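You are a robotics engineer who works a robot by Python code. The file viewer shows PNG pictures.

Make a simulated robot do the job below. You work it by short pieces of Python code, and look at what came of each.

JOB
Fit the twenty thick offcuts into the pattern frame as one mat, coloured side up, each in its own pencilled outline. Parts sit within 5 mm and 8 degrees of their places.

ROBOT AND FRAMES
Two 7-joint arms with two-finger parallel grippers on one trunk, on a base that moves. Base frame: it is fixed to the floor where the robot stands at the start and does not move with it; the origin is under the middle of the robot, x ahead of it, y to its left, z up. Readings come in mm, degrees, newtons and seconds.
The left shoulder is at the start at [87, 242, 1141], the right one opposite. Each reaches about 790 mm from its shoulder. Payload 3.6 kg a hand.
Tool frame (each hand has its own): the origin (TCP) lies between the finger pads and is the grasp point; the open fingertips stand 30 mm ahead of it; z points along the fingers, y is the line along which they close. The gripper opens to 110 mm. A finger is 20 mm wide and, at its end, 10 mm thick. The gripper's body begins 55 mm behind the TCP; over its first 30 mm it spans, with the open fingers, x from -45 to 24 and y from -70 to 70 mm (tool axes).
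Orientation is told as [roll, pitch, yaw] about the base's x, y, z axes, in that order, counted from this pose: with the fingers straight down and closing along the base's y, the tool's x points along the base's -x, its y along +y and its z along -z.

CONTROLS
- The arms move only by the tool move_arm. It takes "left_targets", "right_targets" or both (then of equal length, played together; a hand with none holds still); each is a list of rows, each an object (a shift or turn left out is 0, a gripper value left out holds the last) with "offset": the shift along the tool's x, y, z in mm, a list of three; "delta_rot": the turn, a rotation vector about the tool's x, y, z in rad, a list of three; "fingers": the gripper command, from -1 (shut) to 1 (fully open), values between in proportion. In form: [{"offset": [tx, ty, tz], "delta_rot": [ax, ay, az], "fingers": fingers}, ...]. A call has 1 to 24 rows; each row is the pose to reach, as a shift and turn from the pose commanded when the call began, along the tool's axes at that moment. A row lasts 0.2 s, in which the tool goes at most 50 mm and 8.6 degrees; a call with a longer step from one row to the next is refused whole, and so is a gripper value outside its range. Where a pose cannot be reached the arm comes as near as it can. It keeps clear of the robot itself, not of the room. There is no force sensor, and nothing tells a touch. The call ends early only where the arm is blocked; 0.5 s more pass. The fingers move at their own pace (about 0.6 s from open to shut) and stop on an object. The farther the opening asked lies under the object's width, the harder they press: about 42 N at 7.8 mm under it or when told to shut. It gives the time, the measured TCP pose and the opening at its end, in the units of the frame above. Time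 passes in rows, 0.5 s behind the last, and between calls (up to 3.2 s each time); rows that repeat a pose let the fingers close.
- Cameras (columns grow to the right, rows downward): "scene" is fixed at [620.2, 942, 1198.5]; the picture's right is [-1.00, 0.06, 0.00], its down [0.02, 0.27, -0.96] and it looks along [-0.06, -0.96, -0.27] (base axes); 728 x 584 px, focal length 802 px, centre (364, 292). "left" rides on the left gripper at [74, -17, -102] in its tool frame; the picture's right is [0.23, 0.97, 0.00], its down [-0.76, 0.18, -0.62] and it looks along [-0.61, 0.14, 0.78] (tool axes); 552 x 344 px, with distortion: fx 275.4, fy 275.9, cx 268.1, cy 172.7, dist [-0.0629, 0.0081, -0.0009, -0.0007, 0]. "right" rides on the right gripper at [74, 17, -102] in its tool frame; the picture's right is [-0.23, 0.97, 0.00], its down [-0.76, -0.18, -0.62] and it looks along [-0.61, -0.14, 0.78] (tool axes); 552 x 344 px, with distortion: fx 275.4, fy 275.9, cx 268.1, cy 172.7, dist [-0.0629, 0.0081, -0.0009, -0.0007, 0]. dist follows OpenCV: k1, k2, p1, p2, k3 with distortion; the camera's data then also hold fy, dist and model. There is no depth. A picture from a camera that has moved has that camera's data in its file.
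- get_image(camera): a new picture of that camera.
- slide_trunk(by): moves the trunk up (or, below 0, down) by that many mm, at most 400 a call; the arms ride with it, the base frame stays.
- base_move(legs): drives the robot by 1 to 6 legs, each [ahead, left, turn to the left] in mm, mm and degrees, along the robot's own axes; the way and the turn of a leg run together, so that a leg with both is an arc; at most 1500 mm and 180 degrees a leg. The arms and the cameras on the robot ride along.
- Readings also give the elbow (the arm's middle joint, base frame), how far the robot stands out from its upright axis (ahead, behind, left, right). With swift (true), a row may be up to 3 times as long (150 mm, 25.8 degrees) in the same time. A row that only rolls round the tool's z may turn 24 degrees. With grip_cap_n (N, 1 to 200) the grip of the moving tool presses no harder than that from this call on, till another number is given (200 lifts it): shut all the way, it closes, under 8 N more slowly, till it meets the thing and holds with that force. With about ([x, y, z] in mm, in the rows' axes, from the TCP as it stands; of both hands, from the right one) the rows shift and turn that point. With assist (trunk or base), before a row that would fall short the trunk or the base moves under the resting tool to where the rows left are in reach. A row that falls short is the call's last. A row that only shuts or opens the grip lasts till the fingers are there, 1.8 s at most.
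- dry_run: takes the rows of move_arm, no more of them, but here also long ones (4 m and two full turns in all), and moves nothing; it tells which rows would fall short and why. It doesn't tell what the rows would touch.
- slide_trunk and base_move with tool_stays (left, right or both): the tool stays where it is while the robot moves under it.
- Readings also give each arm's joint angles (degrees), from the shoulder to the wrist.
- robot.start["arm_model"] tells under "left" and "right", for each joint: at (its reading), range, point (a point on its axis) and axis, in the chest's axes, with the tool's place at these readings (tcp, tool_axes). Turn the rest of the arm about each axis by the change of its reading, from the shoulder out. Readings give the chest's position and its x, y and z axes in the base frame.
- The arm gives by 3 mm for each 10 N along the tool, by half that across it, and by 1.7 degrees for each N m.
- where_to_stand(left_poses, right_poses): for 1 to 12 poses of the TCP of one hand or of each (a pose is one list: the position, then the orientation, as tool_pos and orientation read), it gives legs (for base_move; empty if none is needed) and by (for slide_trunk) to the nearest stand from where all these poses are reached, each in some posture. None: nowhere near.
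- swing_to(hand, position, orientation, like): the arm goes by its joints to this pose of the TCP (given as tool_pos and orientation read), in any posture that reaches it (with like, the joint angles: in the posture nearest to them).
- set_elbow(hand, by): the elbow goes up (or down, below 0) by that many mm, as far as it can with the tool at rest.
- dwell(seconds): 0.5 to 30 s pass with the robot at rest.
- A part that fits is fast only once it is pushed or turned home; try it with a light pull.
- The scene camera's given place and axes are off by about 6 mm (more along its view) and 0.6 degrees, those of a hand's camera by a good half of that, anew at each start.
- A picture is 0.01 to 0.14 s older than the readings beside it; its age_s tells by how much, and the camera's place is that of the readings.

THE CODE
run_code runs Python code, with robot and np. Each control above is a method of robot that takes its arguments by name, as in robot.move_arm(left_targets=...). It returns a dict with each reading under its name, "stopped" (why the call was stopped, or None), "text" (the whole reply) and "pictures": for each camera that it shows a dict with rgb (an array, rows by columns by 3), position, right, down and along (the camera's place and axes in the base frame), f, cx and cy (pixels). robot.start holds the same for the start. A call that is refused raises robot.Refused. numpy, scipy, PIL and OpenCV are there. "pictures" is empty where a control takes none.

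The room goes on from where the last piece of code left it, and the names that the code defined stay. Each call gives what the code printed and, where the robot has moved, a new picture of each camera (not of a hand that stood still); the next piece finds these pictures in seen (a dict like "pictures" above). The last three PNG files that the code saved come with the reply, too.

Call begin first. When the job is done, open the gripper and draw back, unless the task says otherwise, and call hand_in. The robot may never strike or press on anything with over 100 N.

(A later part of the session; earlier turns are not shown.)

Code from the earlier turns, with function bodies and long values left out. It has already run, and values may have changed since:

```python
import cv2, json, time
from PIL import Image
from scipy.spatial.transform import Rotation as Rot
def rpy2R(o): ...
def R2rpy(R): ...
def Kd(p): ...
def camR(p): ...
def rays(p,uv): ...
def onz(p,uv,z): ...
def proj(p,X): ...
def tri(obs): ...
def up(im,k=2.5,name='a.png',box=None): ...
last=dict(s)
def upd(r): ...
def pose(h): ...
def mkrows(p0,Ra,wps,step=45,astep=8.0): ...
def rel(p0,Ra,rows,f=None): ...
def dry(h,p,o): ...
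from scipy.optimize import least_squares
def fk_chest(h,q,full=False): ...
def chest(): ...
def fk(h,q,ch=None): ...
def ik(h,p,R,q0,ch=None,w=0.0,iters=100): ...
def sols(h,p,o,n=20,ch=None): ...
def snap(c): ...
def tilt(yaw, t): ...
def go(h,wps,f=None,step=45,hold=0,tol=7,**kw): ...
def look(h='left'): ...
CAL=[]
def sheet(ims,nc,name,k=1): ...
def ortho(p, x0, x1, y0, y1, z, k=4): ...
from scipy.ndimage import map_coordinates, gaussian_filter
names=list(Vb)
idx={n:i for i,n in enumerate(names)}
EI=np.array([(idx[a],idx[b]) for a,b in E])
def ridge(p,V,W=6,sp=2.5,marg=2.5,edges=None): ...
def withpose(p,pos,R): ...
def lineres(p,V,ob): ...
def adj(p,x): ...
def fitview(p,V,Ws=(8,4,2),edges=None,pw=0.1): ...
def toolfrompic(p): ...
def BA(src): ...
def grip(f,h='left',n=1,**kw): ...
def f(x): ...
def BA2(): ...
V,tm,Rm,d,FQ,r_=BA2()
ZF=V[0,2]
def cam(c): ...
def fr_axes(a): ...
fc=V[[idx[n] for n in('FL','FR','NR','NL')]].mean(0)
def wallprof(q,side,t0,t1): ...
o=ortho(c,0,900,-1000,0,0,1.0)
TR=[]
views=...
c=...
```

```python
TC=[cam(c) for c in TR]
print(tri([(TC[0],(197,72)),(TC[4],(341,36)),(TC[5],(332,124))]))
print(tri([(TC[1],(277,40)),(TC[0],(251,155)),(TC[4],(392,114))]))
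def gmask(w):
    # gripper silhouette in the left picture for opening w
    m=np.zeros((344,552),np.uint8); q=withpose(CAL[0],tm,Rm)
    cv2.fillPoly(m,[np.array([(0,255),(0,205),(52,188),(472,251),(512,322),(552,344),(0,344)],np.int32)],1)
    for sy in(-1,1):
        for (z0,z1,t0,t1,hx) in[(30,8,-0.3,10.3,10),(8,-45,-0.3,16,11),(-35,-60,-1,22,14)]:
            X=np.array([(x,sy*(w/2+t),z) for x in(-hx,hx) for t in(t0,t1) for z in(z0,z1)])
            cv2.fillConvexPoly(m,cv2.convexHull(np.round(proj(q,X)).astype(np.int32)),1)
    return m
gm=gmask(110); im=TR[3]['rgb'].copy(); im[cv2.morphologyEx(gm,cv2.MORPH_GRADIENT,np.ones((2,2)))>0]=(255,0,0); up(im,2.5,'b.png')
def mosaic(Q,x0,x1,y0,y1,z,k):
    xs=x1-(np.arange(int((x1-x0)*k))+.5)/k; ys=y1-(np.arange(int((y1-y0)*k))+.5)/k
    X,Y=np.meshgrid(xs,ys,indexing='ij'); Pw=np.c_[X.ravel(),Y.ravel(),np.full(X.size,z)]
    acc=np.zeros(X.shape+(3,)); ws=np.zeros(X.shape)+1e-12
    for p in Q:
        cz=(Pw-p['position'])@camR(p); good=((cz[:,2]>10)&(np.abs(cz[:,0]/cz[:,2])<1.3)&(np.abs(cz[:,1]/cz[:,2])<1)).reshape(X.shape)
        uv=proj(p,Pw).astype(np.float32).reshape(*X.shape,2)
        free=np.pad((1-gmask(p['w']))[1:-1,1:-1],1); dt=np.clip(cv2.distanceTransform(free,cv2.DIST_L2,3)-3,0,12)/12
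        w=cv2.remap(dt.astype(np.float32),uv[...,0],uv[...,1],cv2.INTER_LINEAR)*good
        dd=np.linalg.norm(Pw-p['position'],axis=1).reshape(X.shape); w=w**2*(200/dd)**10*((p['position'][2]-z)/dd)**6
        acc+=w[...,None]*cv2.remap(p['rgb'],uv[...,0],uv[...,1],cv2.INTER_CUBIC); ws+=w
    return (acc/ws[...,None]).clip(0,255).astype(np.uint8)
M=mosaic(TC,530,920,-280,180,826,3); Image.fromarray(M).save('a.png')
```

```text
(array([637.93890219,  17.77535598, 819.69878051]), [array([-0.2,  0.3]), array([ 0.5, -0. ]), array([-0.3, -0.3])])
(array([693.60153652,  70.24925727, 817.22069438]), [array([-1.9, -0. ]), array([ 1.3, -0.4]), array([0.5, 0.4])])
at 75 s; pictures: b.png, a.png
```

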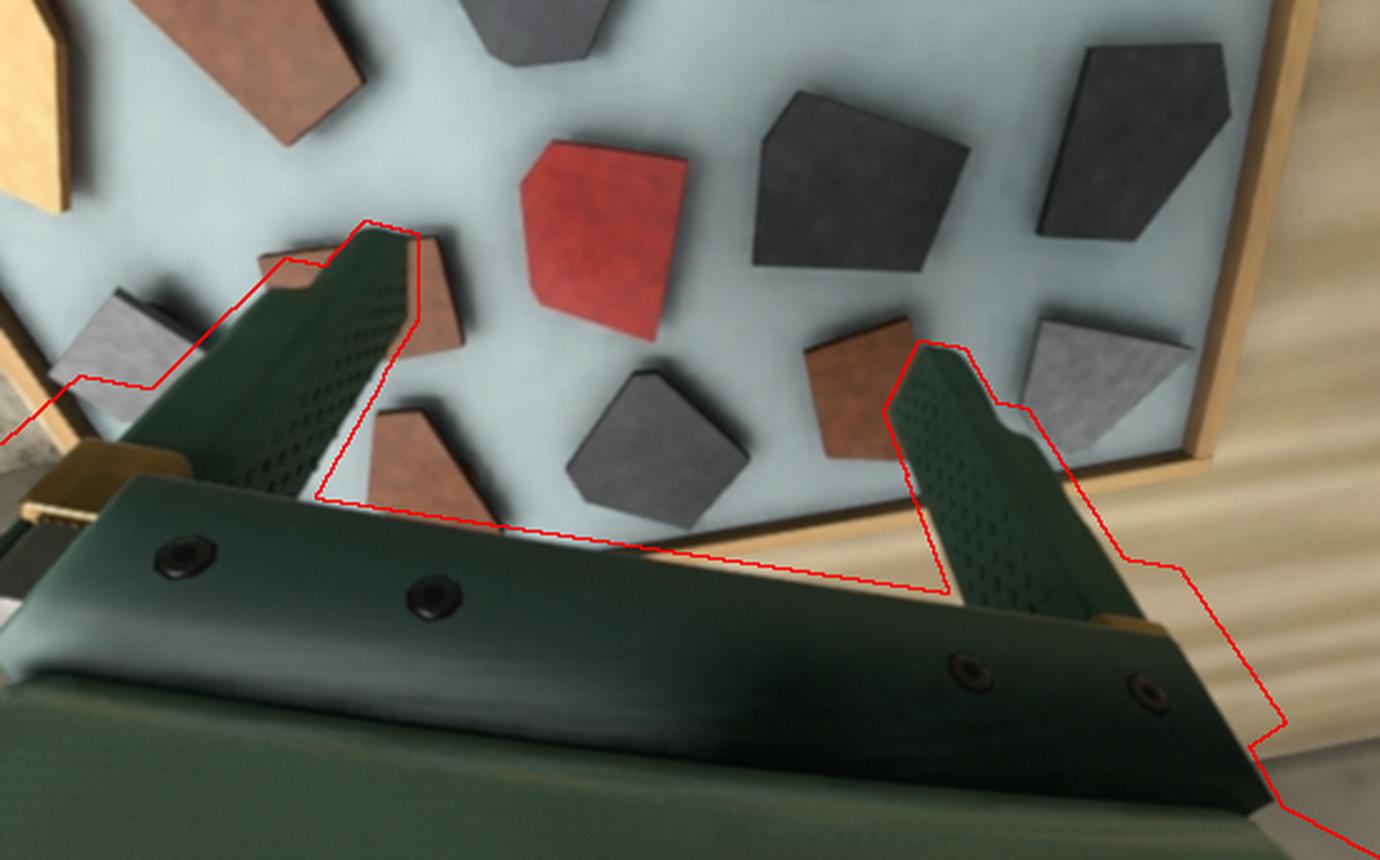

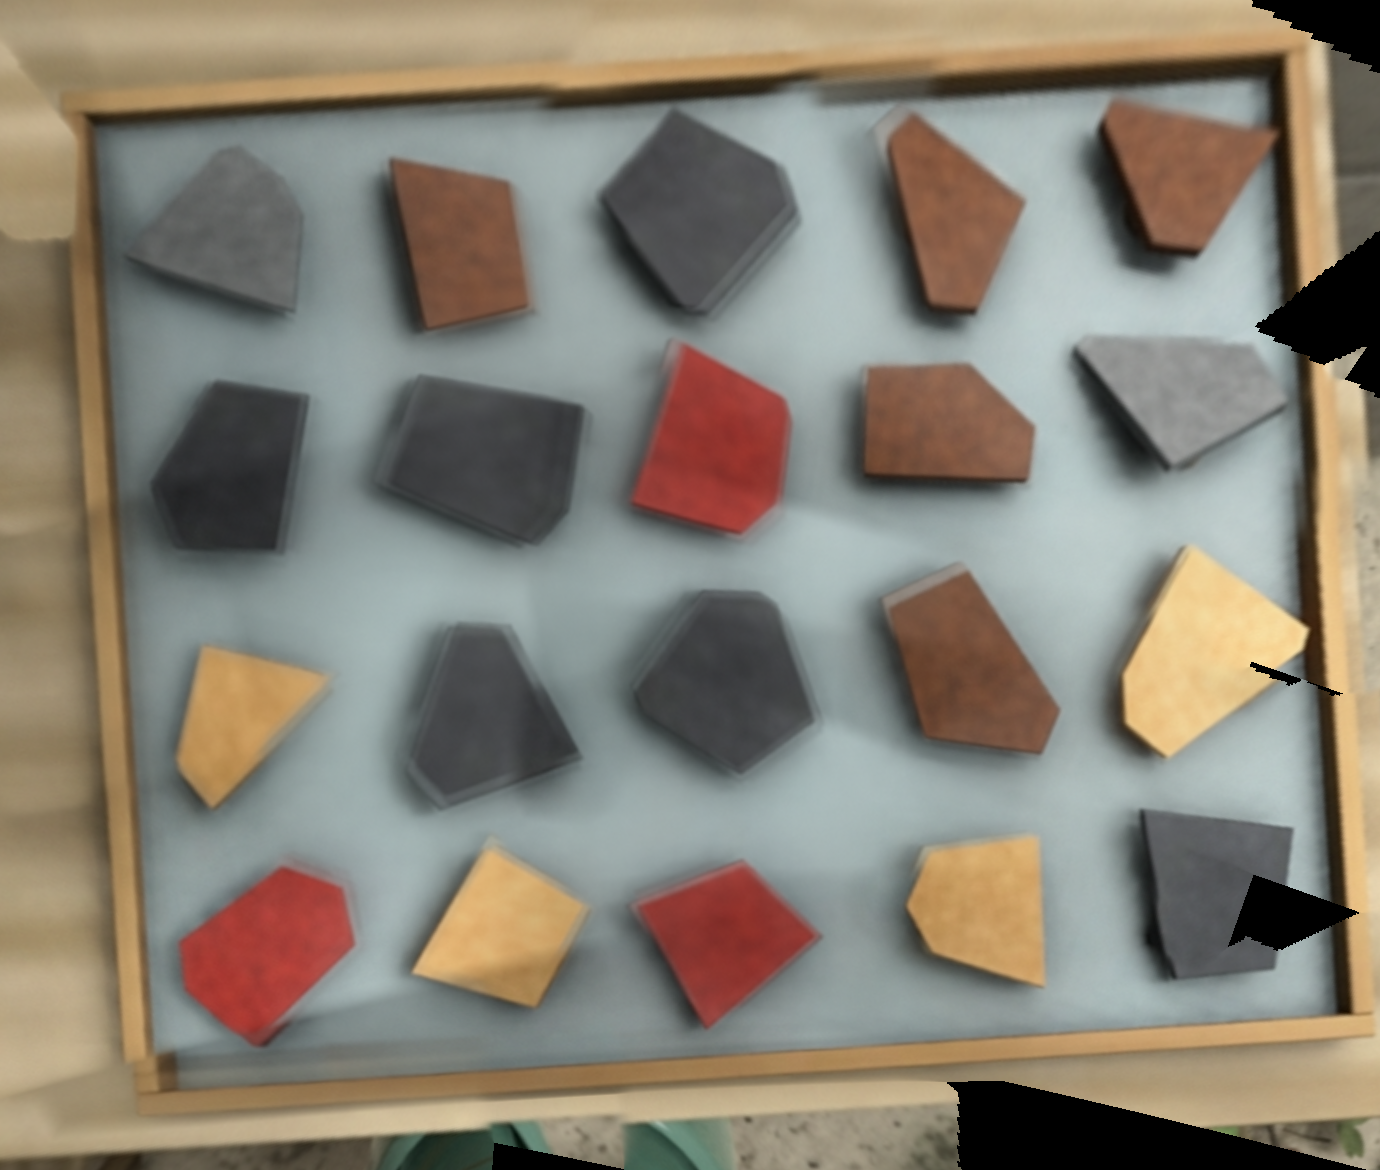

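```python
# inner rectangle of the frame
fa=np.radians(3.45); ex,ey=fr_axes(fa)
ex0,ey0=fr_axes(np.radians(3.25))
FC=fc+ex0*(89.15-89.9)/2+ey0*(122.0-126.6)/2; HX,HY=89.55,124.3
def tofr(X): return np.c_[(X-FC)@ex,(X-FC)@ey]
V2=V.copy()
for a,b in EI:
    n=names[b]
    if isinstance(n,str):
        nn,h={'t':(ex,HX),'b':(-ex,HX),'l':(ey,HY),'r':(-ey,HY)}[n[0]]
        d=V[b]-V[a]; V2[b]=V[a]+d*(h-(V[a]-FC)@nn)/(d@nn)
for n,(sx,sy) in dict(FL=(1,1),FR=(1,-1),NR=(-1,-1),NL=(-1,1)).items(): V2[idx[n]]=FC+sx*HX*ex+sy*HY*ey
V=V2
cells={'A':['FL','t0',7,'l2'],'B':['t0','t1',4,5,6,7],'C':['t1','t2',2,3,4],'D':['t2','t3',0,2],'E':['t3','FR','r0',1,0],
'F':['l2',7,6,15,'l1'],'G':[6,5,13,14,15],'H':[5,4,3,8,9,12,13],'I':[2,0,1,11,10,8,3],'J':[1,'r0','r1',11],
'K':['l1',15,14,16,'l0'],'L':[14,13,12,19,18,17,16],'M':[12,9,21,20,19],'N':[9,8,10,22,21],'O':[10,11,'r1','r2',23,22],
'P':['l0',16,17,'b0','NL'],'Q':[17,18,'b1','b0'],'R':[18,19,20,'b2','b1'],'S':[20,21,22,23,'b3','b2'],'T':[23,'r2','NR','b3']}
def area(Pn): return 0.5*np.sum(Pn[:,0]*np.roll(Pn[:,1],-1)-np.roll(Pn[:,0],-1)*Pn[:,1])
def centroid(Pn):
    c=Pn[:,0]*np.roll(Pn[:,1],-1)-np.roll(Pn[:,0],-1)*Pn[:,1]; return ((Pn+np.roll(Pn,-1,0))*c[:,None]).sum(0)/(3*c.sum())
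CELL={};CC={}
for k,l in cells.items():
    Pn=V[[idx[n] for n in l],:2]
    if area(Pn)<0: Pn=Pn[::-1]; cells[k]=l[::-1]
    CC[k]=centroid(Pn); CELL[k]=Pn-CC[k]
def halfplanes(Pn):
    d=np.roll(Pn,-1,0)-Pn; d/=np.linalg.norm(d,axis=1,keepdims=True); n=np.c_[d[:,1],-d[:,0]]; return n,(n*Pn).sum(1)
def clip(Pn,n,c):
    out=[]
    for a,b in zip(Pn,np.roll(Pn,-1,0)):
        da,db=a@n-c,b@n-c
        if da<=0: out.append(a)
        if da*db<0: out.append(a+(b-a)*da/(da-db))
    return np.array(out)
def inset(Pn,g):
    n,c=halfplanes(Pn); g=np.broadcast_to(g,c.shape); Q=np.array([[-500,-500],[500,-500],[500,500],[-500,500.]])+Pn.mean(0)
    for nn,cc,gg in zip(n,c,g): Q=clip(Q,nn,cc-gg)
    return Q
def R2(a): return np.array([[np.cos(a),-np.sin(a)],[np.sin(a),np.cos(a)]])
M=mosaic(TC,530,920,-280,180,820,3); Image.fromarray(M).save('a.png')
print({k:round(area(v)) for k,v in CELL.items()})
```

```text
{'A': 2335, 'B': 2121, 'C': 1959, 'D': 1553, 'E': 2074, 'F': 1951, 'G': 2222, 'H': 2676, 'I': 2542, 'J': 1897, 'K': 1870, 'L': 2345, 'M': 2387, 'N': 2399, 'O': 2822, 'P': 2381, 'Q': 2028, 'R': 2674, 'S': 2438, 'T': 1851}
at 75 s; pictures: a.png
```

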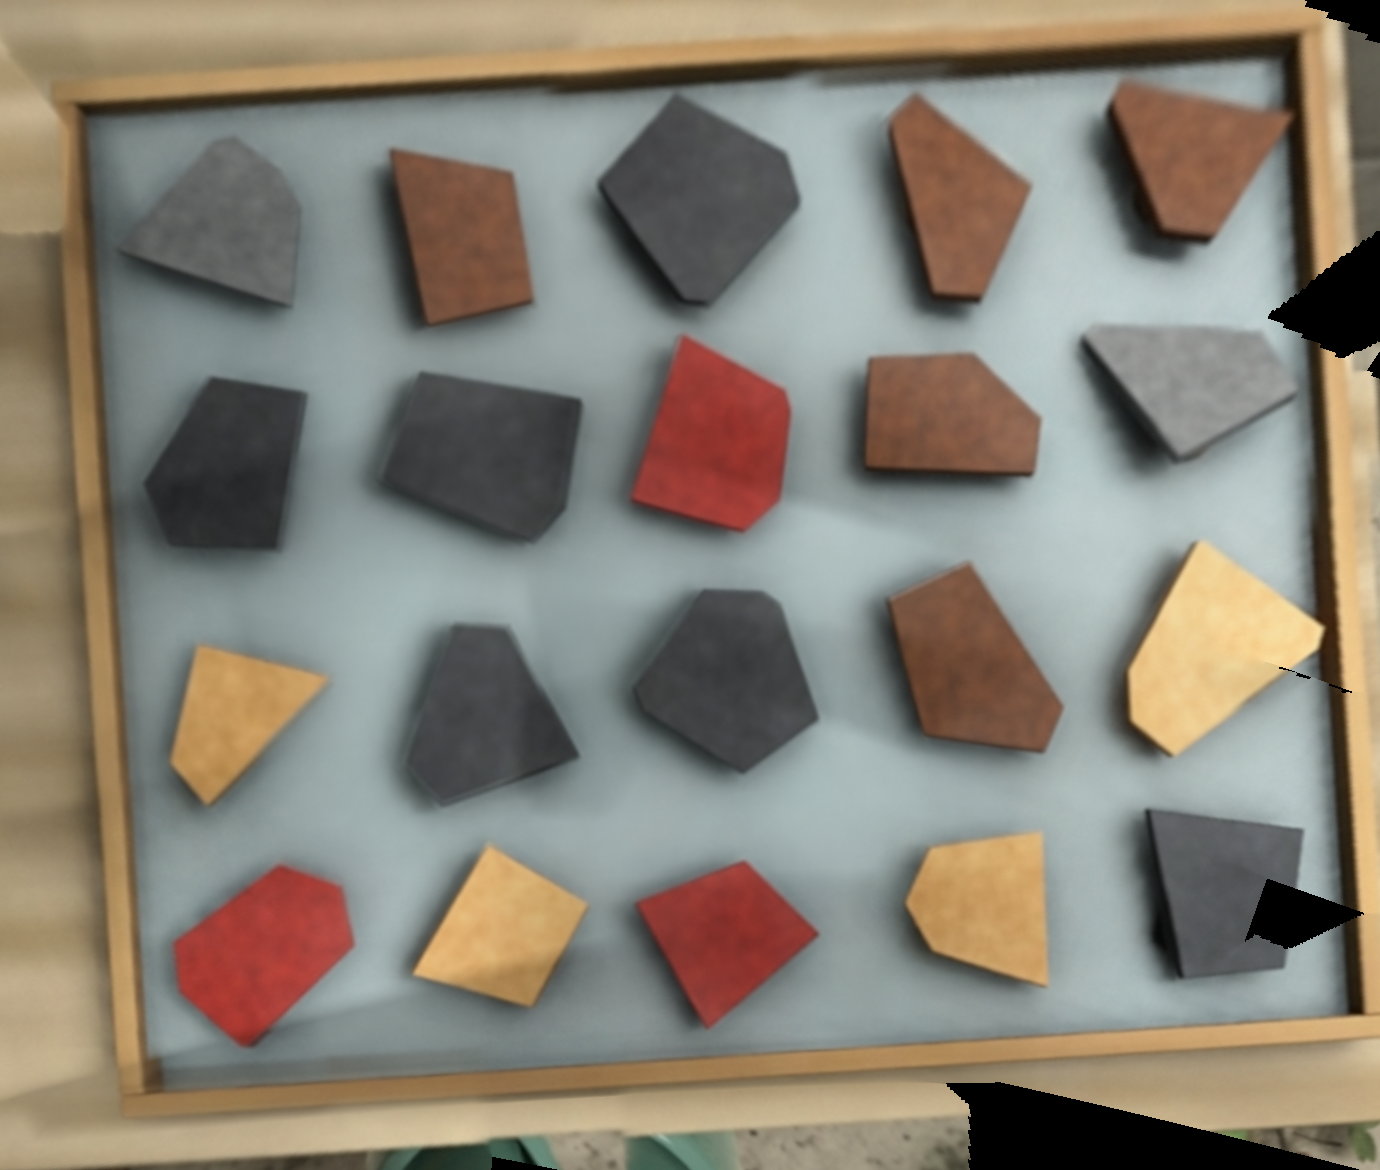

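```python
PP=[[(119,250),(218,141),(236,137),(276,165),(301,208),(292,304)],
[(390,148),(514,173),(533,300),(427,322)],
[(598,183),(678,94),(787,152),(801,202),(708,302),(684,300)],
[(889,122),(916,93),(1032,185),(981,297),(933,294)],
[(1110,105),(1122,80),(1293,114),(1210,238),(1163,230)],
[(144,484),(211,377),(307,394),(279,549),(170,546)],
[(380,479),(420,372),(582,400),(566,508),(533,541)],
[(632,498),(683,335),(786,391),(791,410),(780,499),(744,531)],
[(867,465),(870,357),(974,352),(1042,419),(1034,473)],
[(1083,338),(1095,325),(1263,331),(1297,392),(1180,458)],
[(170,763),(198,645),(329,679),(207,804)],
[(406,765),(454,624),(510,626),(580,756),(441,805)],
[(634,691),(703,590),(764,590),(780,603),(818,718),(743,772),(642,712)],
[(889,601),(969,562),(1064,707),(1045,752),(926,735)],
[(1128,672),(1200,540),(1325,627),(1318,647),(1173,756),(1130,720)],
[(174,942),(280,865),(343,887),(354,944),(252,1046),(241,1046),(180,994)],
[(413,973),(489,844),(588,906),(530,1006)],
[(637,903),(745,861),(819,934),(708,1028)],
[(906,902),(931,848),(1043,831),(1048,986),(931,950)],
[(1147,809),(1303,829),(1284,967),(1183,977)]]
PW=[]
for l in PP:
    Pn=np.array([(920-(v+.5)/3,180-(u+.5)/3) for u,v in l])
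    if area(Pn)<0: Pn=Pn[::-1]
    PW.append(Pn)
th=np.radians(np.arange(360)); U=np.c_[np.cos(th),np.sin(th)]
def supp(Pn): return (U@(Pn-centroid(Pn)).T).max(1)
from scipy.optimize import linear_sum_assignment
keys=list(CELL); cost=np.zeros((20,20,2)); ang=np.zeros((20,20,2))
for j,k in enumerate(keys):
    for m in(0,1):
        Pn=inset(CELL[k],1.0)
        if m: Pn=(Pn*[1,-1])[::-1]
        sc=supp(Pn)
        for i,Pp in enumerate(PW):
            sp=supp(Pp); e=[np.sqrt(np.mean((sp-np.roll(sc,a))**2)) for a in range(360)]
            cost[i,j,m]=min(e); ang[i,j,m]=np.argmin(e)
ri,ci=linear_sum_assignment(cost[...,0])
PC={}
for i,j in zip(ri,ci):
    k=keys[j]; o=np.sort(np.delete(cost[i].ravel(),2*j))
    per=np.linalg.norm(CELL[k]-np.roll(CELL[k],1,0),axis=1).sum()
    print(i,k,np.round(centroid(PW[i])),'ang',ang[i,j,0],'cost %.2f mirrored %.2f next %.2f'%(cost[i,j,0],cost[i,j,1],o[0]),'inset~%.2f'%((area(CELL[k])-area(PW[i]))/per))
    PC[k]=dict(i=i,x=np.r_[centroid(PW[i]),820,0,0,np.radians(ang[i,j,0])])
```

```text
0 B [845. 104.] ang 159.0 cost 0.34 mirrored 2.41 next 1.98 inset~0.85
1 Q [842.  26.] ang 279.0 cost 0.55 mirrored 4.58 next 2.08 inset~0.59
2 O [855. -54.] ang 134.0 cost 0.53 mirrored 1.50 next 1.50 inset~0.51
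3 F [ 854. -139.] ang 81.0 cost 0.68 mirrored 2.06 next 2.06 inset~0.58
4 C [ 869. -218.] ang 168.0 cost 0.82 mirrored 1.86 next 1.47 inset~0.51
5 P [764. 103.] ang 167.0 cost 0.56 mirrored 3.11 next 1.80 inset~0.59
6 R [769.  17.] ang 167.0 cost 0.77 mirrored 1.83 next 1.83 inset~0.55
7 S [773. -59.] ang 249.0 cost 0.28 mirrored 2.68 next 1.79 inset~0.81
8 E [ 781. -136.] ang 174.0 cost 0.37 mirrored 3.71 next 1.81 inset~0.67
9 M [ 794. -218.] ang 191.0 cost 3.05 mirrored 4.56 next 1.78 inset~2.54
10 D [681. 102.] ang 222.0 cost 0.44 mirrored 3.34 next 3.02 inset~0.63
11 G [681.  18.] ang 11.0 cost 0.70 mirrored 1.46 next 1.46 inset~0.44
12 I [694. -64.] ang 255.0 cost 0.42 mirrored 1.64 next 1.64 inset~0.74
13 N [ 698. -144.] ang 191.0 cost 0.34 mirrored 3.16 next 2.97 inset~0.76
14 H [ 703. -225.] ang 216.0 cost 0.66 mirrored 1.67 next 1.67 inset~0.73
15 L [603.  92.] ang 215.0 cost 0.45 mirrored 1.24 next 1.24 inset~0.66
16 T [609.  12.] ang 146.0 cost 0.44 mirrored 2.54 next 2.16 inset~0.71
17 J [608. -62.] ang 307.0 cost 0.25 mirrored 0.73 next 0.73 inset~0.82
18 K [ 618. -149.] ang 179.0 cost 0.60 mirrored 2.79 next 2.28 inset~0.56
19 A [ 623. -229.] ang 259.0 cost 0.36 mirrored 2.61 next 2.04 inset~0.79
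at 75 s; pictures: none, as the robot has not moved
```

```python
from scipy.special import ndtr
from functools import lru_cache
@lru_cache(None)
def gmask_d(w,dil=2):
    return cv2.dilate(gmask(w),np.ones((2*dil+1,2*dil+1),np.uint8))
def pR(x): return Rot.from_rotvec([x[3],x[4],0]).as_matrix()@Rot.from_rotvec([0,0,x[5]]).as_matrix()
def Rp2x(R,t):
    z=R[:,2]; ax=np.cross([0,0,1],z); s_=np.linalg.norm(ax); rv=ax/s_*np.arctan2(s_,z[2]) if s_>1e-9 else np.zeros(3)
    Q=Rot.from_rotvec(-rv).as_matrix()@R
    return np.r_[t,rv[0],rv[1],np.arctan2(Q[1,0],Q[0,0])]
def p3(x,P2,z=0): return np.c_[P2,np.full(len(P2),z)]@pR(x).T+x[:3]
G=0.7; TH=4.0; SIG=0.95
GE={k:np.zeros(len(CELL[k])) for k in CELL}   # extra inset per edge
def shape(k,g=None): return inset(CELL[k],(G if g is None else g)+GE[k])
def segs(k,g=None):
    Pn=shape(k,g); n,c=halfplanes(Pn); n0,c0=halfplanes(CELL[k]); j=np.argmax(n@n0.T,1)
    return [(j[i],Pn[i],Pn[(i+1)%len(Pn)],n0[j[i]]) for i in range(len(Pn))]
def samp(im,pts): return np.stack([map_coordinates(im[...,c],[pts[...,1],pts[...,0]],order=1,mode='nearest') for c in range(3)],-1)
def pedges(p,k,x,W=2.5,th=None,sig=None,seg=7,mask=None,g=None):
    # returns rows: edge index, t-point (2), u, v (measured top edge), side width px, rms, contrast
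    th=TH if th is None else th; sig=SIG if sig is None else sig
    im=p['rgb'].astype(np.float32); gm=gmask_d(round(p['w'])) if mask is None else mask; out=[]; R=pR(x)
    cz=(x[:3]-p['position'])@camR(p)
    if cz[2]<40 or abs(cz[0]/cz[2])>1.2 or abs(cz[1]/cz[2])>0.85: return np.zeros((0,8))
    for j,a,b,n in segs(k,g):
        L=np.linalg.norm(b-a); mg=3.0
        if L<2*mg+2.5: continue
        ns=max(1,int(round((L-2*mg)/seg))); e=(b-a)/L
        for i in range(ns):
            tt=mg+(L-2*mg)/ns*(i+np.linspace(0.07,0.93,8)); P2=a+tt[:,None]*e
            uv=proj(p,p3(x,P2)); d=uv[-1]-uv[0]; d/=np.linalg.norm(d); nn=np.array([-d[1],d[0]])
            m2=P2.mean(0); u0=proj(p,p3(x,m2[None]))[0]
            if (proj(p,p3(x,(m2+n)[None]))[0]-u0)@nn<0: nn=-nn
            w=max(0,(proj(p,p3(x,m2[None],-th))[0]-u0)@nn)
            ss=np.arange(-W-2.5,W+w+2.51,0.5); pts=uv[None]+ss[:,None,None]*nn
            if pts[...,0].min()<1 or pts[...,0].max()>550 or pts[...,1].min()<1 or pts[...,1].max()>342: continue
            if gm[np.round(pts[...,1]).astype(int),np.round(pts[...,0]).astype(int)].any(): continue
            pr=samp(im,pts).mean(1); ct=pr[:2].mean(0)
            s0=np.arange(-W,W+.01,0.1)
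            A=ndtr((ss[None]-s0[:,None])/sig); B=ndtr((ss[None]-s0[:,None]-w)/sig)
            ramp=np.clip(ss[None]-s0[:,None]-w,0,None)/6
            best=None
            for kk in ((0.25,0.35,0.45,0.55,0.65,0.75,0.85,0.95,1.1,1.25) if w>0.3 else (0.7,)):
                D=np.stack([(1-A)+kk*(A-B),B,ramp],-1)
                H=np.einsum('sni,snj->sij',D,D)+np.diag([1e-6,1e-6,0.03]); rhs=np.einsum('sni,nc->sic',D,pr)
                co=np.linalg.solve(H,rhs); er=(pr**2).sum()-(co*rhs).sum((1,2))
                jj=np.argmin(er)
                if best is None or er[jj]<best[0]: best=(er[jj],jj,co[jj],kk)
            er,jj,co,kk=best
            if jj==0 or jj==len(s0)-1: continue
            con=max(np.linalg.norm(co[0]-co[1]),np.linalg.norm(co[0])*abs(1-kk)*min(1,w/2.5))
            rms=np.sqrt(max(er,0)/len(ss))
            if con<12 or rms>0.07*con+1: continue
            out.append((j,*m2,*(u0+nn*s0[jj]),w,rms,con))
    return np.array(out).reshape(-1,8)
def pres(p,k,x,ob,g=None,rr=None):
    # signed distance (mm, in the piece plane) of measured edge points outside of the model edges
    if len(ob)==0: return np.zeros(0)
    R=pR(x); r=(rays(p,ob[:,3:5]) if rr is None else rr)@R; o=(p['position']-x[:3])@R
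    X=o[:2]+r[:,:2]*(-o[2]/r[:,2])[:,None]; n,c=halfplanes(CELL[k]); j=ob[:,0].astype(int)
    return (X*n[j]).sum(1)-c[j]+(G if g is None else g)+GE[k][j]
def draw(p,items,k=2.5,name='a.png',obs=None,box=None,ret=False):
    im=cv2.resize(p['rgb'],None,fx=k,fy=k,interpolation=cv2.INTER_CUBIC)
    for kk,x in items:
        cz=(x[:3]-p['position'])@camR(p)
        if cz[2]<40 or abs(cz[0]/cz[2])>1.2 or abs(cz[1]/cz[2])>0.9: continue
        uv=(proj(p,p3(x,shape(kk)))+.5)*k-.5
        cv2.polylines(im,[np.round(uv*16).astype(np.int32)],True,(0,255,255),1,cv2.LINE_AA,4)
    if obs is not None:
        for u in obs: cv2.circle(im,tuple(np.round(((u+.5)*k-.5)*16).astype(int)),28,(255,0,255),-1,cv2.LINE_AA,4)
    if box: im=im[int(box[1]*k):int(box[3]*k),int(box[0]*k):int(box[2]*k)]
    if ret: return im
    Image.fromarray(im).save(name)
t0=time.time()
PC['M']['x'][3:5]=[0,np.radians(18)]; PC['M']['x'][2]=819
obs=[pedges(TC[3],k,PC[k]['x'],4) for k in PC]; print(time.time()-t0)
draw(TC[3],[(k,PC[k]['x']) for k in PC],obs=np.concatenate(obs)[:,3:5])
```

```text
0.737576961517334
at 75 s; pictures: a.png
```

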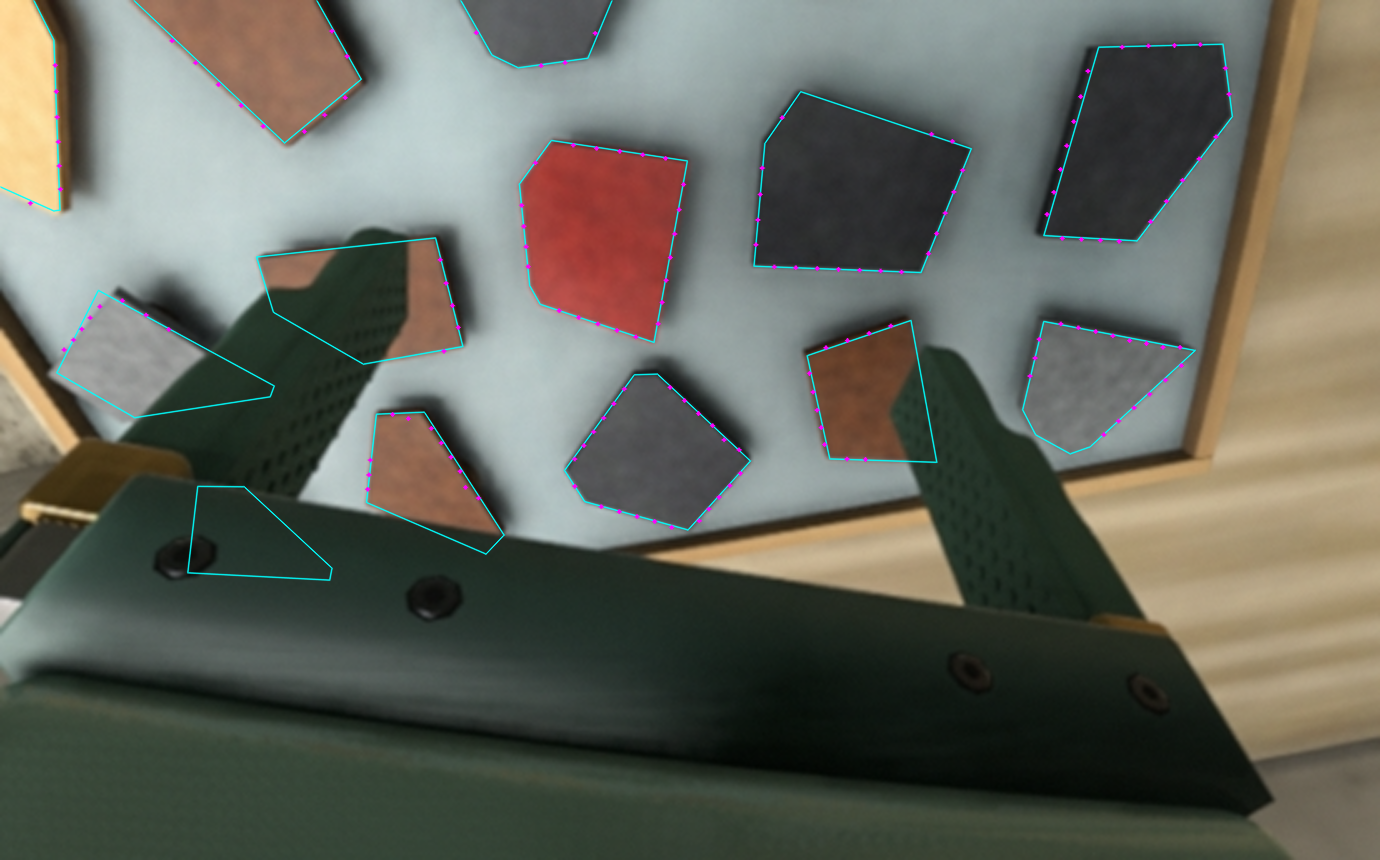

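```python
def isborder(k):
    l=cells[k]; return np.array([isinstance(l[i],str) and isinstance(l[(i+1)%len(l)],str) for i in range(len(l))])
def adjt(c,d):
    tR=Rot.from_rotvec(d[3:]/200).as_matrix()@c['tR']; tp=c['tp']+d[:3]
    q=withpose(c,tp+tR@tm,tR@Rm); q['vp'],q['vR']=tp,tR; return q
PSD=np.array([.7,.7,.7,.25,.25,.25])
def trayBA(Cs,D,ks,W,th=None,freeg=True):
    OBS=[(vi,k,pedges(adjt(c,D[vi]),k,PC[k]['x'],W,th)) for vi,c in enumerate(Cs) for k in ks]
    OBS=[o for o in OBS if len(o[2])]
    nP=len(ks); nv=len(Cs); N=4*nP+6*nv+2
    RC=[rays(withpose(Cs[vi],np.zeros(3),np.eye(3)),ob[:,3:5]) for vi,k,ob in OBS]
    def px(x,k):
        i=ks.index(k); y=PC[k]['x'].copy(); y[:3]+=x[4*i:4*i+3]; y[5]+=x[4*i+3]/30; return y
    def f(x):
        Dd=D+x[4*nP:-2].reshape(-1,6); Q=[adjt(c,d) for c,d in zip(Cs,Dd)]; RQ=[camR(q) for q in Q]
        out=[pres(Q[vi],k,px(x,k),ob,G+x[-2],rc@RQ[vi].T)+x[-1]*isborder(k)[ob[:,0].astype(int)] for (vi,k,ob),rc in zip(OBS,RC)]
        return np.concatenate([o/0.12 for o in out]+[(Dd/PSD).ravel(),x[:4*nP]/10,x[-2:]/(3 if freeg else 1e-3)])
    from scipy.sparse import lil_matrix
    n=sum(len(o[2]) for o in OBS); S=lil_matrix((n+6*nv+4*nP+2,N),dtype=int); a=0
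    for vi,k,ob in OBS:
        i=ks.index(k); S[a:a+len(ob),4*i:4*i+4]=1; S[a:a+len(ob),4*nP+6*vi:4*nP+6*vi+6]=1; S[a:a+len(ob),-2:]=1; a+=len(ob)
    for i in range(6*nv): S[n+i,4*nP+i]=1
    for i in range(4*nP): S[n+6*nv+i,i]=1
    S[-2,-2]=S[-1,-1]=1
    from scipy.optimize._numdiff import approx_derivative
    r=least_squares(f,np.zeros(N),jac=lambda x:approx_derivative(f,x,method='2-point',abs_step=1e-5,sparsity=S).toarray(),loss='soft_l1',f_scale=1.5,max_nfev=12)
    for k in ks: PC[k]['x']=px(r.x,k)
    res=r.fun[:n]*0.12
    print('n',n,'mad %.3f'%np.median(np.abs(res)),'g',G+r.x[-2],'border extra',r.x[-1])
    return D+r.x[4*nP:-2].reshape(-1,6),OBS,res
ks=[k for k in PC if k!='M']; D=np.zeros((len(TR),6))
t0=time.time()
D,OBS,res=trayBA(TR,D,ks,4); print(time.time()-t0)
D,OBS,res=trayBA(TR,D,ks,2)
print(np.round(D,1)); print({k:round(PC[k]['x'][2],1) for k in ks})
w=np.concatenate([o[2][:,5] for o in OBS]); kk=np.concatenate([[o[1]]*len(o[2]) for o in OBS])
for col,l in dict(dark='OPRGIA',red='SLJ',yel='DHTK',brown='QFCEN',grey='B').items():
    m=np.isin(kk,list(l)); print(col,[(round(np.median(res[m&(w>=a)&(w<b)]),2),int((m&(w>=a)&(w<b)).sum())) for a,b in((0,.01),(.01,1),(1,2),(2,3),(3,9))])
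```

```text
n 1618 mad 0.085 g 0.6910739250776284 border extra -0.2992125272952882
11.27649974822998
n 1670 mad 0.079 g 0.7060474338736552 border extra -0.31758730873388813
[[ 0.2  0.4  0.3 -0.5 -0.1 -0.1]
 [ 0.  -0.5  1.1 -0.8 -0.1 -0.1]
 [-0.5 -0.3 -0.8 -0.7 -0.7 -0.1]
 [ 0.2  0.9 -0.1 -0.7  0.  -0.1]
 [ 0.1  0.1  0.3 -0.2 -0.4  0.1]
 [ 0.1 -0.2 -0.3 -0.3  0.3  0.3]
 [ 0.4 -0.3 -0.3 -0.4 -0.1  0.2]
 [ 1.3  0.4  0.3 -0.8 -0.1 -0.2]
 [ 0.5  0.2  0.1 -0.5 -0.1 -0.1]
 [-0.4  0.4 -0.1 -0.6 -0.1  0.1]
 [-0.5 -1.7 -0.3 -0.5  0.3 -0.3]
 [-1.6  0.   0.  -0.3 -0.5 -0. ]]
{'B': np.float64(820.6), 'Q': np.float64(820.4), 'O': np.float64(820.5), 'F': np.float64(820.4), 'C': np.float64(820.9), 'P': np.float64(820.0), 'R': np.float64(820.2), 'S': np.float64(820.1), 'E': np.float64(820.5), 'D': np.float64(819.7), 'G': np.float64(820.1), 'I': np.float64(820.3), 'N': np.float64(820.4), 'H': np.float64(820.4), 'L': np.float64(819.7), 'T': np.float64(819.8), 'J': np.float64(819.7), 'K': np.float64(820.3), 'A': np.float64(820.6)}
dark [(np.float64(0.01), 347), (np.float64(-0.02), 125), (np.float64(-0.03), 88), (np.float64(0.03), 52), (np.float64(0.09), 18)]
red [(np.float64(-0.05), 153), (np.float64(-0.11), 42), (np.float64(-0.07), 50), (np.float64(-0.09), 20), (np.float64(-0.03), 2)]
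yel [(np.float64(0.03), 140), (np.float64(0.07), 72), (np.float64(0.07), 34), (np.float64(0.02), 34), (np.float64(0.02), 13)]
brown [(np.float64(0.01), 186), (np.float64(-0.0), 58), (np.float64(-0.01), 59), (np.float64(0.02), 66), (np.float64(0.02), 22)]
grey [(np.float64(0.13), 32), (np.float64(0.08), 12), (np.float64(0.02), 25), (np.float64(0.14), 16), (np.float64(0.47), 4)]
at 75 s; pictures: none, as the robot has not moved
```

```python
TQ=[adjt(c,d) for c,d in zip(TR,D)]
# per-edge mean residuals
rows=[];a=0;acc={}
for vi,k,ob in OBS:
    rr=pres(TQ[vi],k,PC[k]['x'],ob)
    for o,r1 in zip(ob,rr): acc.setdefault((k,int(o[0])),[]).append(r1)
A_=[];b_=[];w_=[]
for (k,j),l in acc.items():
    n,c=halfplanes(CELL[k]); row=np.zeros(3+2*20+5); row[0]=1; row[1]=c[j]/100; row[2]=isborder(k)[j]; i=keys.index(k); row[3+2*i:5+2*i]=n[j]
    for ci_,l2 in enumerate(('OPRGIA','SLJ','DHTK','QFCEN','B')):
        if k in l2 and ci_>0: row[43+ci_]=1
    A_.append(row); b_.append(np.median(l)); w_.append(np.sqrt(min(len(l),15)/15))
A_=np.array(A_)*np.array(w_)[:,None]; b_=np.array(b_)*w_
co=np.linalg.lstsq(A_,b_,rcond=None)[0]; sd=np.std(A_@co-b_)*np.sqrt(len(b_)/(len(b_)-45)); print(co[:3],co[43:],sd,np.sqrt(np.diag(np.linalg.pinv(A_.T@A_)))[:3]*sd)
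for th_ in(3,3.5,4,4.5,5,6):
    for sg in (0.8,0.95,1.1):
        o=np.concatenate([pedges(TQ[vi],k,PC[k]['x'],2,th_,sg) for vi in (5,6,7,8,9) for k in 'DHTKQFCEN'])
        m=o[:,5]/th_>0.45
        print(th_,sg,m.sum(),'%.4f %.4f'%(np.median(o[m,6]/o[m,7]),np.median(o[o[:,5]==0,6]/o[o[:,5]==0,7])),end=' | ')
    print()
```

```text
code35:15: RuntimeWarning: invalid value encountered in sqrt
  co=np.linalg.lstsq(A_,b_,rcond=None)[0]; sd=np.std(A_@co-b_)*np.sqrt(len(b_)/(len(b_)-45)); print(co[:3],co[43:],sd,np.sqrt(np.diag(np.linalg.pinv(A_.T@A_)))[:3]*sd)
[0.01510999 0.05252208 0.30666046] [ 0.         -0.10842868  0.00192145 -0.02266327  0.10503395] 0.09219977645483107 [0.08331204 0.30355276 0.04617183]
3 0.8 85 0.0298 0.0311 | 3 0.95 83 0.0284 0.0261 | 3 1.1 79 0.0292 0.0275 | 
3.5 0.8 82 0.0315 0.0311 | 3.5 0.95 79 0.0298 0.0261 | 3.5 1.1 75 0.0316 0.0275 | 
4 0.8 83 0.0312 0.0311 | 4 0.95 80 0.0295 0.0261 | 4 1.1 78 0.0339 0.0275 | 
4.5 0.8 84 0.0321 0.0311 | 4.5 0.95 83 0.0308 0.0261 | 4.5 1.1 74 0.0362 0.0275 | 
5 0.8 82 0.0382 0.0311 | 5 0.95 81 0.0345 0.0261 | 5 1.1 74 0.0403 0.0275 | 
6 0.8 66 0.0455 0.0311 | 6 0.95 71 0.0447 0.0261 | 6 1.1 71 0.0462 0.0275 |
at 75 s; pictures: none, as the robot has not moved
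```

```python
for k in CELL: GE[k]=-0.3*isborder(k)
def locate0(c):
    q,ob,x=fitview(cam(c),V,Ws=(6,2)); q['vR']=camR(q)@Rm.T; q['vp']=q['position']-q['vR']@tm; q['n']=len(ob); return q
go('left',[([700,200,930],[0,0,0]),([650,400,900],[0,0,0]),([650,400,ZF+30+25],[0,0,0])],f=0.1)
def nudge(dp,dr=(0,0,0),n=1,hold=0,f=None,h='left',**kw):
    # world shift (mm) and world rotation vector (deg), relative to the commanded pose
    p0,Ra=pose(h); rows=[]
    for i in list(range(1,n+1))+[n]*hold:
        d={'offset':[float(v) for v in Ra.T@np.array(dp,float)*i/n],'delta_rot':[float(v) for v in Ra.T@np.radians(dr)*i/n]}
        if f is not None: d['fingers']=float(f)
        rows.append(d)
    return upd(robot.move_arm(**{h+'_targets':rows},**kw))
q=locate0(look()); p0=q['vp']; tot=np.zeros(3)
for dp in [(0,0,0),(0,0,0),(0,0,0),(1,0,0),(1,0,0),(-0.5,0,0),(-0.5,0,0),(0,1,0),(0,.5,0),(0,-.5,0),(0,-1,0),(0,0,-3),(0,0,-3),(0,0,-1),(0,0,-1),(0,0,1),(0,0,7)]:
    nudge(dp); tot+=dp; q=locate0(look())
    print(dp,'vis-cmd',np.round(q['vp']-p0-tot,2),'rpy',np.round(R2rpy(q['vR']),2),'read-vis',np.round(q['tp']-q['vp'],1),last['time_s'],last['chest position'])
```

```text
(0, 0, 0) vis-cmd [-0.08  0.01  0.2 ] rpy [-0.01  0.    0.03] read-vis [ 0.  -0.9 -0.1] 78.7 [300.0, -1.3, 1087.8]
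(0, 0, 0) vis-cmd [-0.15 -0.07  0.35] rpy [-0.01 -0.02  0.03] read-vis [ 0.  -0.9 -0.2] 79.0 [299.9, -1.3, 1087.8]
(0, 0, 0) vis-cmd [-0.08 -0.13  0.38] rpy [-0.01 -0.02  0.03] read-vis [ 0.  -0.9 -0.1] 79.3 [299.9, -1.3, 1087.8]
(1, 0, 0) vis-cmd [-0.43 -1.22 -0.2 ] rpy [-0.02 -0.02  0.05] read-vis [-0.3  0.1 -0.4] 79.9 [299.9, -1.3, 1087.8]
(1, 0, 0) vis-cmd [-1.13 -1.35  0.29] rpy [-0.01 -0.    0.03] read-vis [-0.3  0.1 -0.4] 80.3 [299.9, -1.3, 1087.8]
(-0.5, 0, 0) vis-cmd [-0.57 -1.33  0.36] rpy [-0.01 -0.01  0.04] read-vis [ 0.3  0.3 -0.4] 80.6 [299.9, -1.3, 1087.8]
(-0.5, 0, 0) vis-cmd [-0.7  -2.35  0.87] rpy [ 0.01 -0.02  0.01] read-vis [-1.   1.1 -1. ] 81.1 [299.9, -1.3, 1087.8]
(0, 1, 0) vis-cmd [-1.24 -2.38  0.62] rpy [-0.01 -0.02  0.04] read-vis [-0.3 -0.2 -1.1] 81.5 [299.9, -1.3, 1087.8]
(0, 0.5, 0) vis-cmd [-0.8  -1.96  0.16] rpy [-0.03 -0.01  0.03] read-vis [-1.1 -0.3 -0.3] 82.0 [299.9, -1.3, 1087.8]
(0, -0.5, 0) vis-cmd [-1.21 -2.38  1.11] rpy [-0.   -0.    0.03] read-vis [-0.   0.1 -0.5] 82.7 [299.9, -1.3, 1087.8]
(0, -1, 0) vis-cmd [-1.76 -2.53  0.88] rpy [-0.01 -0.03  0.  ] read-vis [ 0.3 -0.3 -0.8] 83.1 [299.9, -1.3, 1087.8]
(0, 0, -3) vis-cmd [-1.29 -2.5   1.32] rpy [-0.06 -0.    0.06] read-vis [-0.6  0.4  0. ] 83.6 [300.0, -1.3, 1087.7]
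(0, 0, -3) vis-cmd [-1.96 -2.41  1.83] rpy [-0.03 -0.01  0.01] read-vis [ 0.8 -0.4  0.5] 84.1 [299.9, -1.2, 1087.8]
(0, 0, -1) vis-cmd [-2.62 -1.37  1.32] rpy [-0.03  0.01  0.01] read-vis [ 0.2 -0.7  0.1] 84.6 [299.9, -1.2, 1087.7]
(0, 0, -1) vis-cmd [-2.22 -1.41  1.79] rpy [-0.03 -0.01  0.02] read-vis [-0.9 -0.6  0.9] 85.1 [299.9, -1.3, 1087.8]
(0, 0, 1) vis-cmd [-1.77 -2.47  1.22] rpy [-0.04 -0.    0.04] read-vis [ 0.6  0.9 -2.4] 85.6 [299.9, -1.3, 1087.8]
(0, 0, 7) vis-cmd [-1.63 -2.07  1.  ] rpy [-0.02 -0.02  0.02] read-vis [-0.   0.  -0.2] 86.2 [300.0, -1.3, 1087.8]
at 86 s; pictures: scene, left
```

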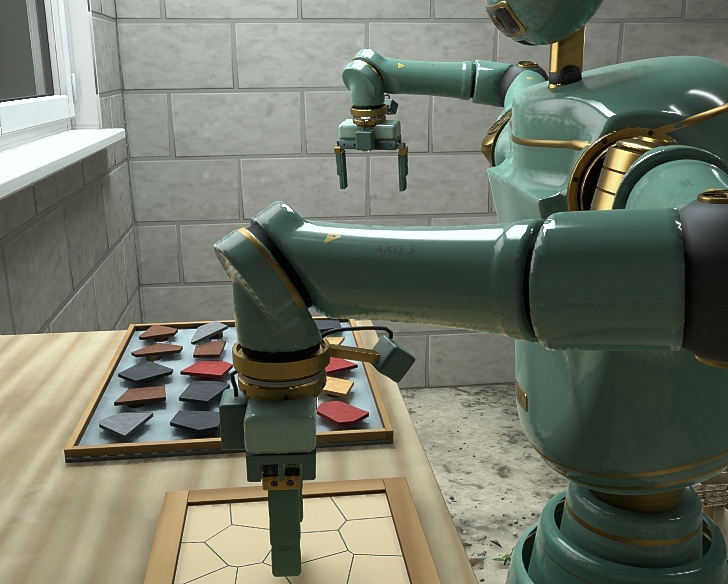

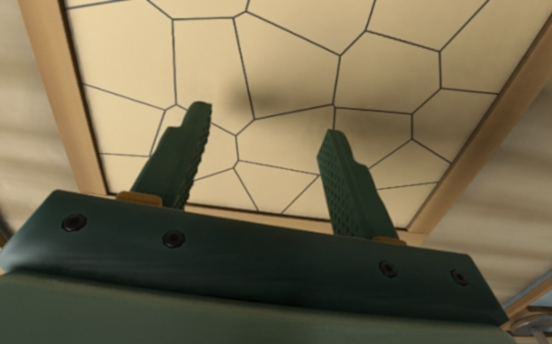

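```python
def vis(): return locate0(look())
q=vis(); pp=q['vp']
def trial(label,fn,dp):
    global pp
    t=last['time_s']; fn(); q=vis(); e=q['vp']-pp-np.array(dp); pp=q['vp']; print(label,dp,np.round(e,2),'dt %.1f'%(last['time_s']-t)); return e
for i in range(3): trial('dwell',lambda:upd(robot.dwell(seconds=1)),(0,0,0))
for i in range(3): trial('zero x6',lambda:nudge((0,0,0),n=6),(0,0,0))
for d in (0.05,-0.05,0.1,-0.1,0.2,-0.2,0.3,-0.3): trial('tiny',lambda:nudge((d,0,0)),(d,0,0))
for d in (4,-4,4,-4): trial('4mm 1row',lambda:nudge((0,0,d)),(0,0,d))
for d in (4,-4,4,-4): trial('4mm 4row',lambda:nudge((0,0,d),n=4,hold=2),(0,0,d))
for f_ in (0.2,0.1,0.2,0.1): trial('fing',lambda:grip(f_),(0,0,0))
for i in range(2): trial('dwell',lambda:upd(robot.dwell(seconds=1)),(0,0,0))
```

```text
dwell (0, 0, 0) [ 0.03 -0.02 -0.14] dt 1.0
dwell (0, 0, 0) [-0.01  0.03  0.  ] dt 1.0
dwell (0, 0, 0) [ 0.01 -0.01  0.01] dt 1.0
zero x6 (0, 0, 0) [ 0.  0. -0.] dt 1.3
zero x6 (0, 0, 0) [ 0.  0. -0.] dt 1.3
zero x6 (0, 0, 0) [-0. -0.  0.] dt 1.3
tiny (0.05, 0, 0) [-0.06  0.   -0.  ] dt 0.3
tiny (-0.05, 0, 0) [ 0.37 -0.04 -0.28] dt 0.5
tiny (0.1, 0, 0) [-0.02  0.01 -0.16] dt 0.2
tiny (-0.1, 0, 0) [-0.61 -1.07  0.48] dt 0.5
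tiny (0.2, 0, 0) [-0.17  0.05  0.09] dt 0.3
tiny (-0.2, 0, 0) [ 0.2   0.04 -0.  ] dt 0.3
tiny (0.3, 0, 0) [-0.86  1.07  0.47] dt 0.5
tiny (-0.3, 0, 0) [ 0.31 -0.06  0.09] dt 0.3
4mm 1row (0, 0, 4) [ 0.42 -0.08  0.41] dt 0.6
4mm 1row (0, 0, -4) [-0.14 -0.79 -0.42] dt 0.8
4mm 1row (0, 0, 4) [ 0.77  0.41 -1.  ] dt 0.7
4mm 1row (0, 0, -4) [-0.12  0.94 -0.  ] dt 0.5
4mm 4row (0, 0, 4) [-0.85 -1.28 -0.29] dt 1.3
4mm 4row (0, 0, -4) [0.17 1.06 0.77] dt 1.3
4mm 4row (0, 0, 4) [-0.01 -1.09 -0.01] dt 1.3
4mm 4row (0, 0, -4) [-0.08 -0.08  0.76] dt 1.3
fing (0, 0, 0) [ 0.38  0.04 -0.44] dt 0.6
fing (0, 0, 0) [-0.16 -0.09  0.2 ] dt 0.7
fing (0, 0, 0) [ 0.38 -0.    0.56] dt 0.6
fing (0, 0, 0) [-0.6  -0.05 -0.43] dt 0.6
dwell (0, 0, 0) [-0.01  0.08  0.02] dt 1.0
dwell (0, 0, 0) [ 0.01 -0.02 -0.  ] dt 1.0
at 108 s; pictures: scene
```

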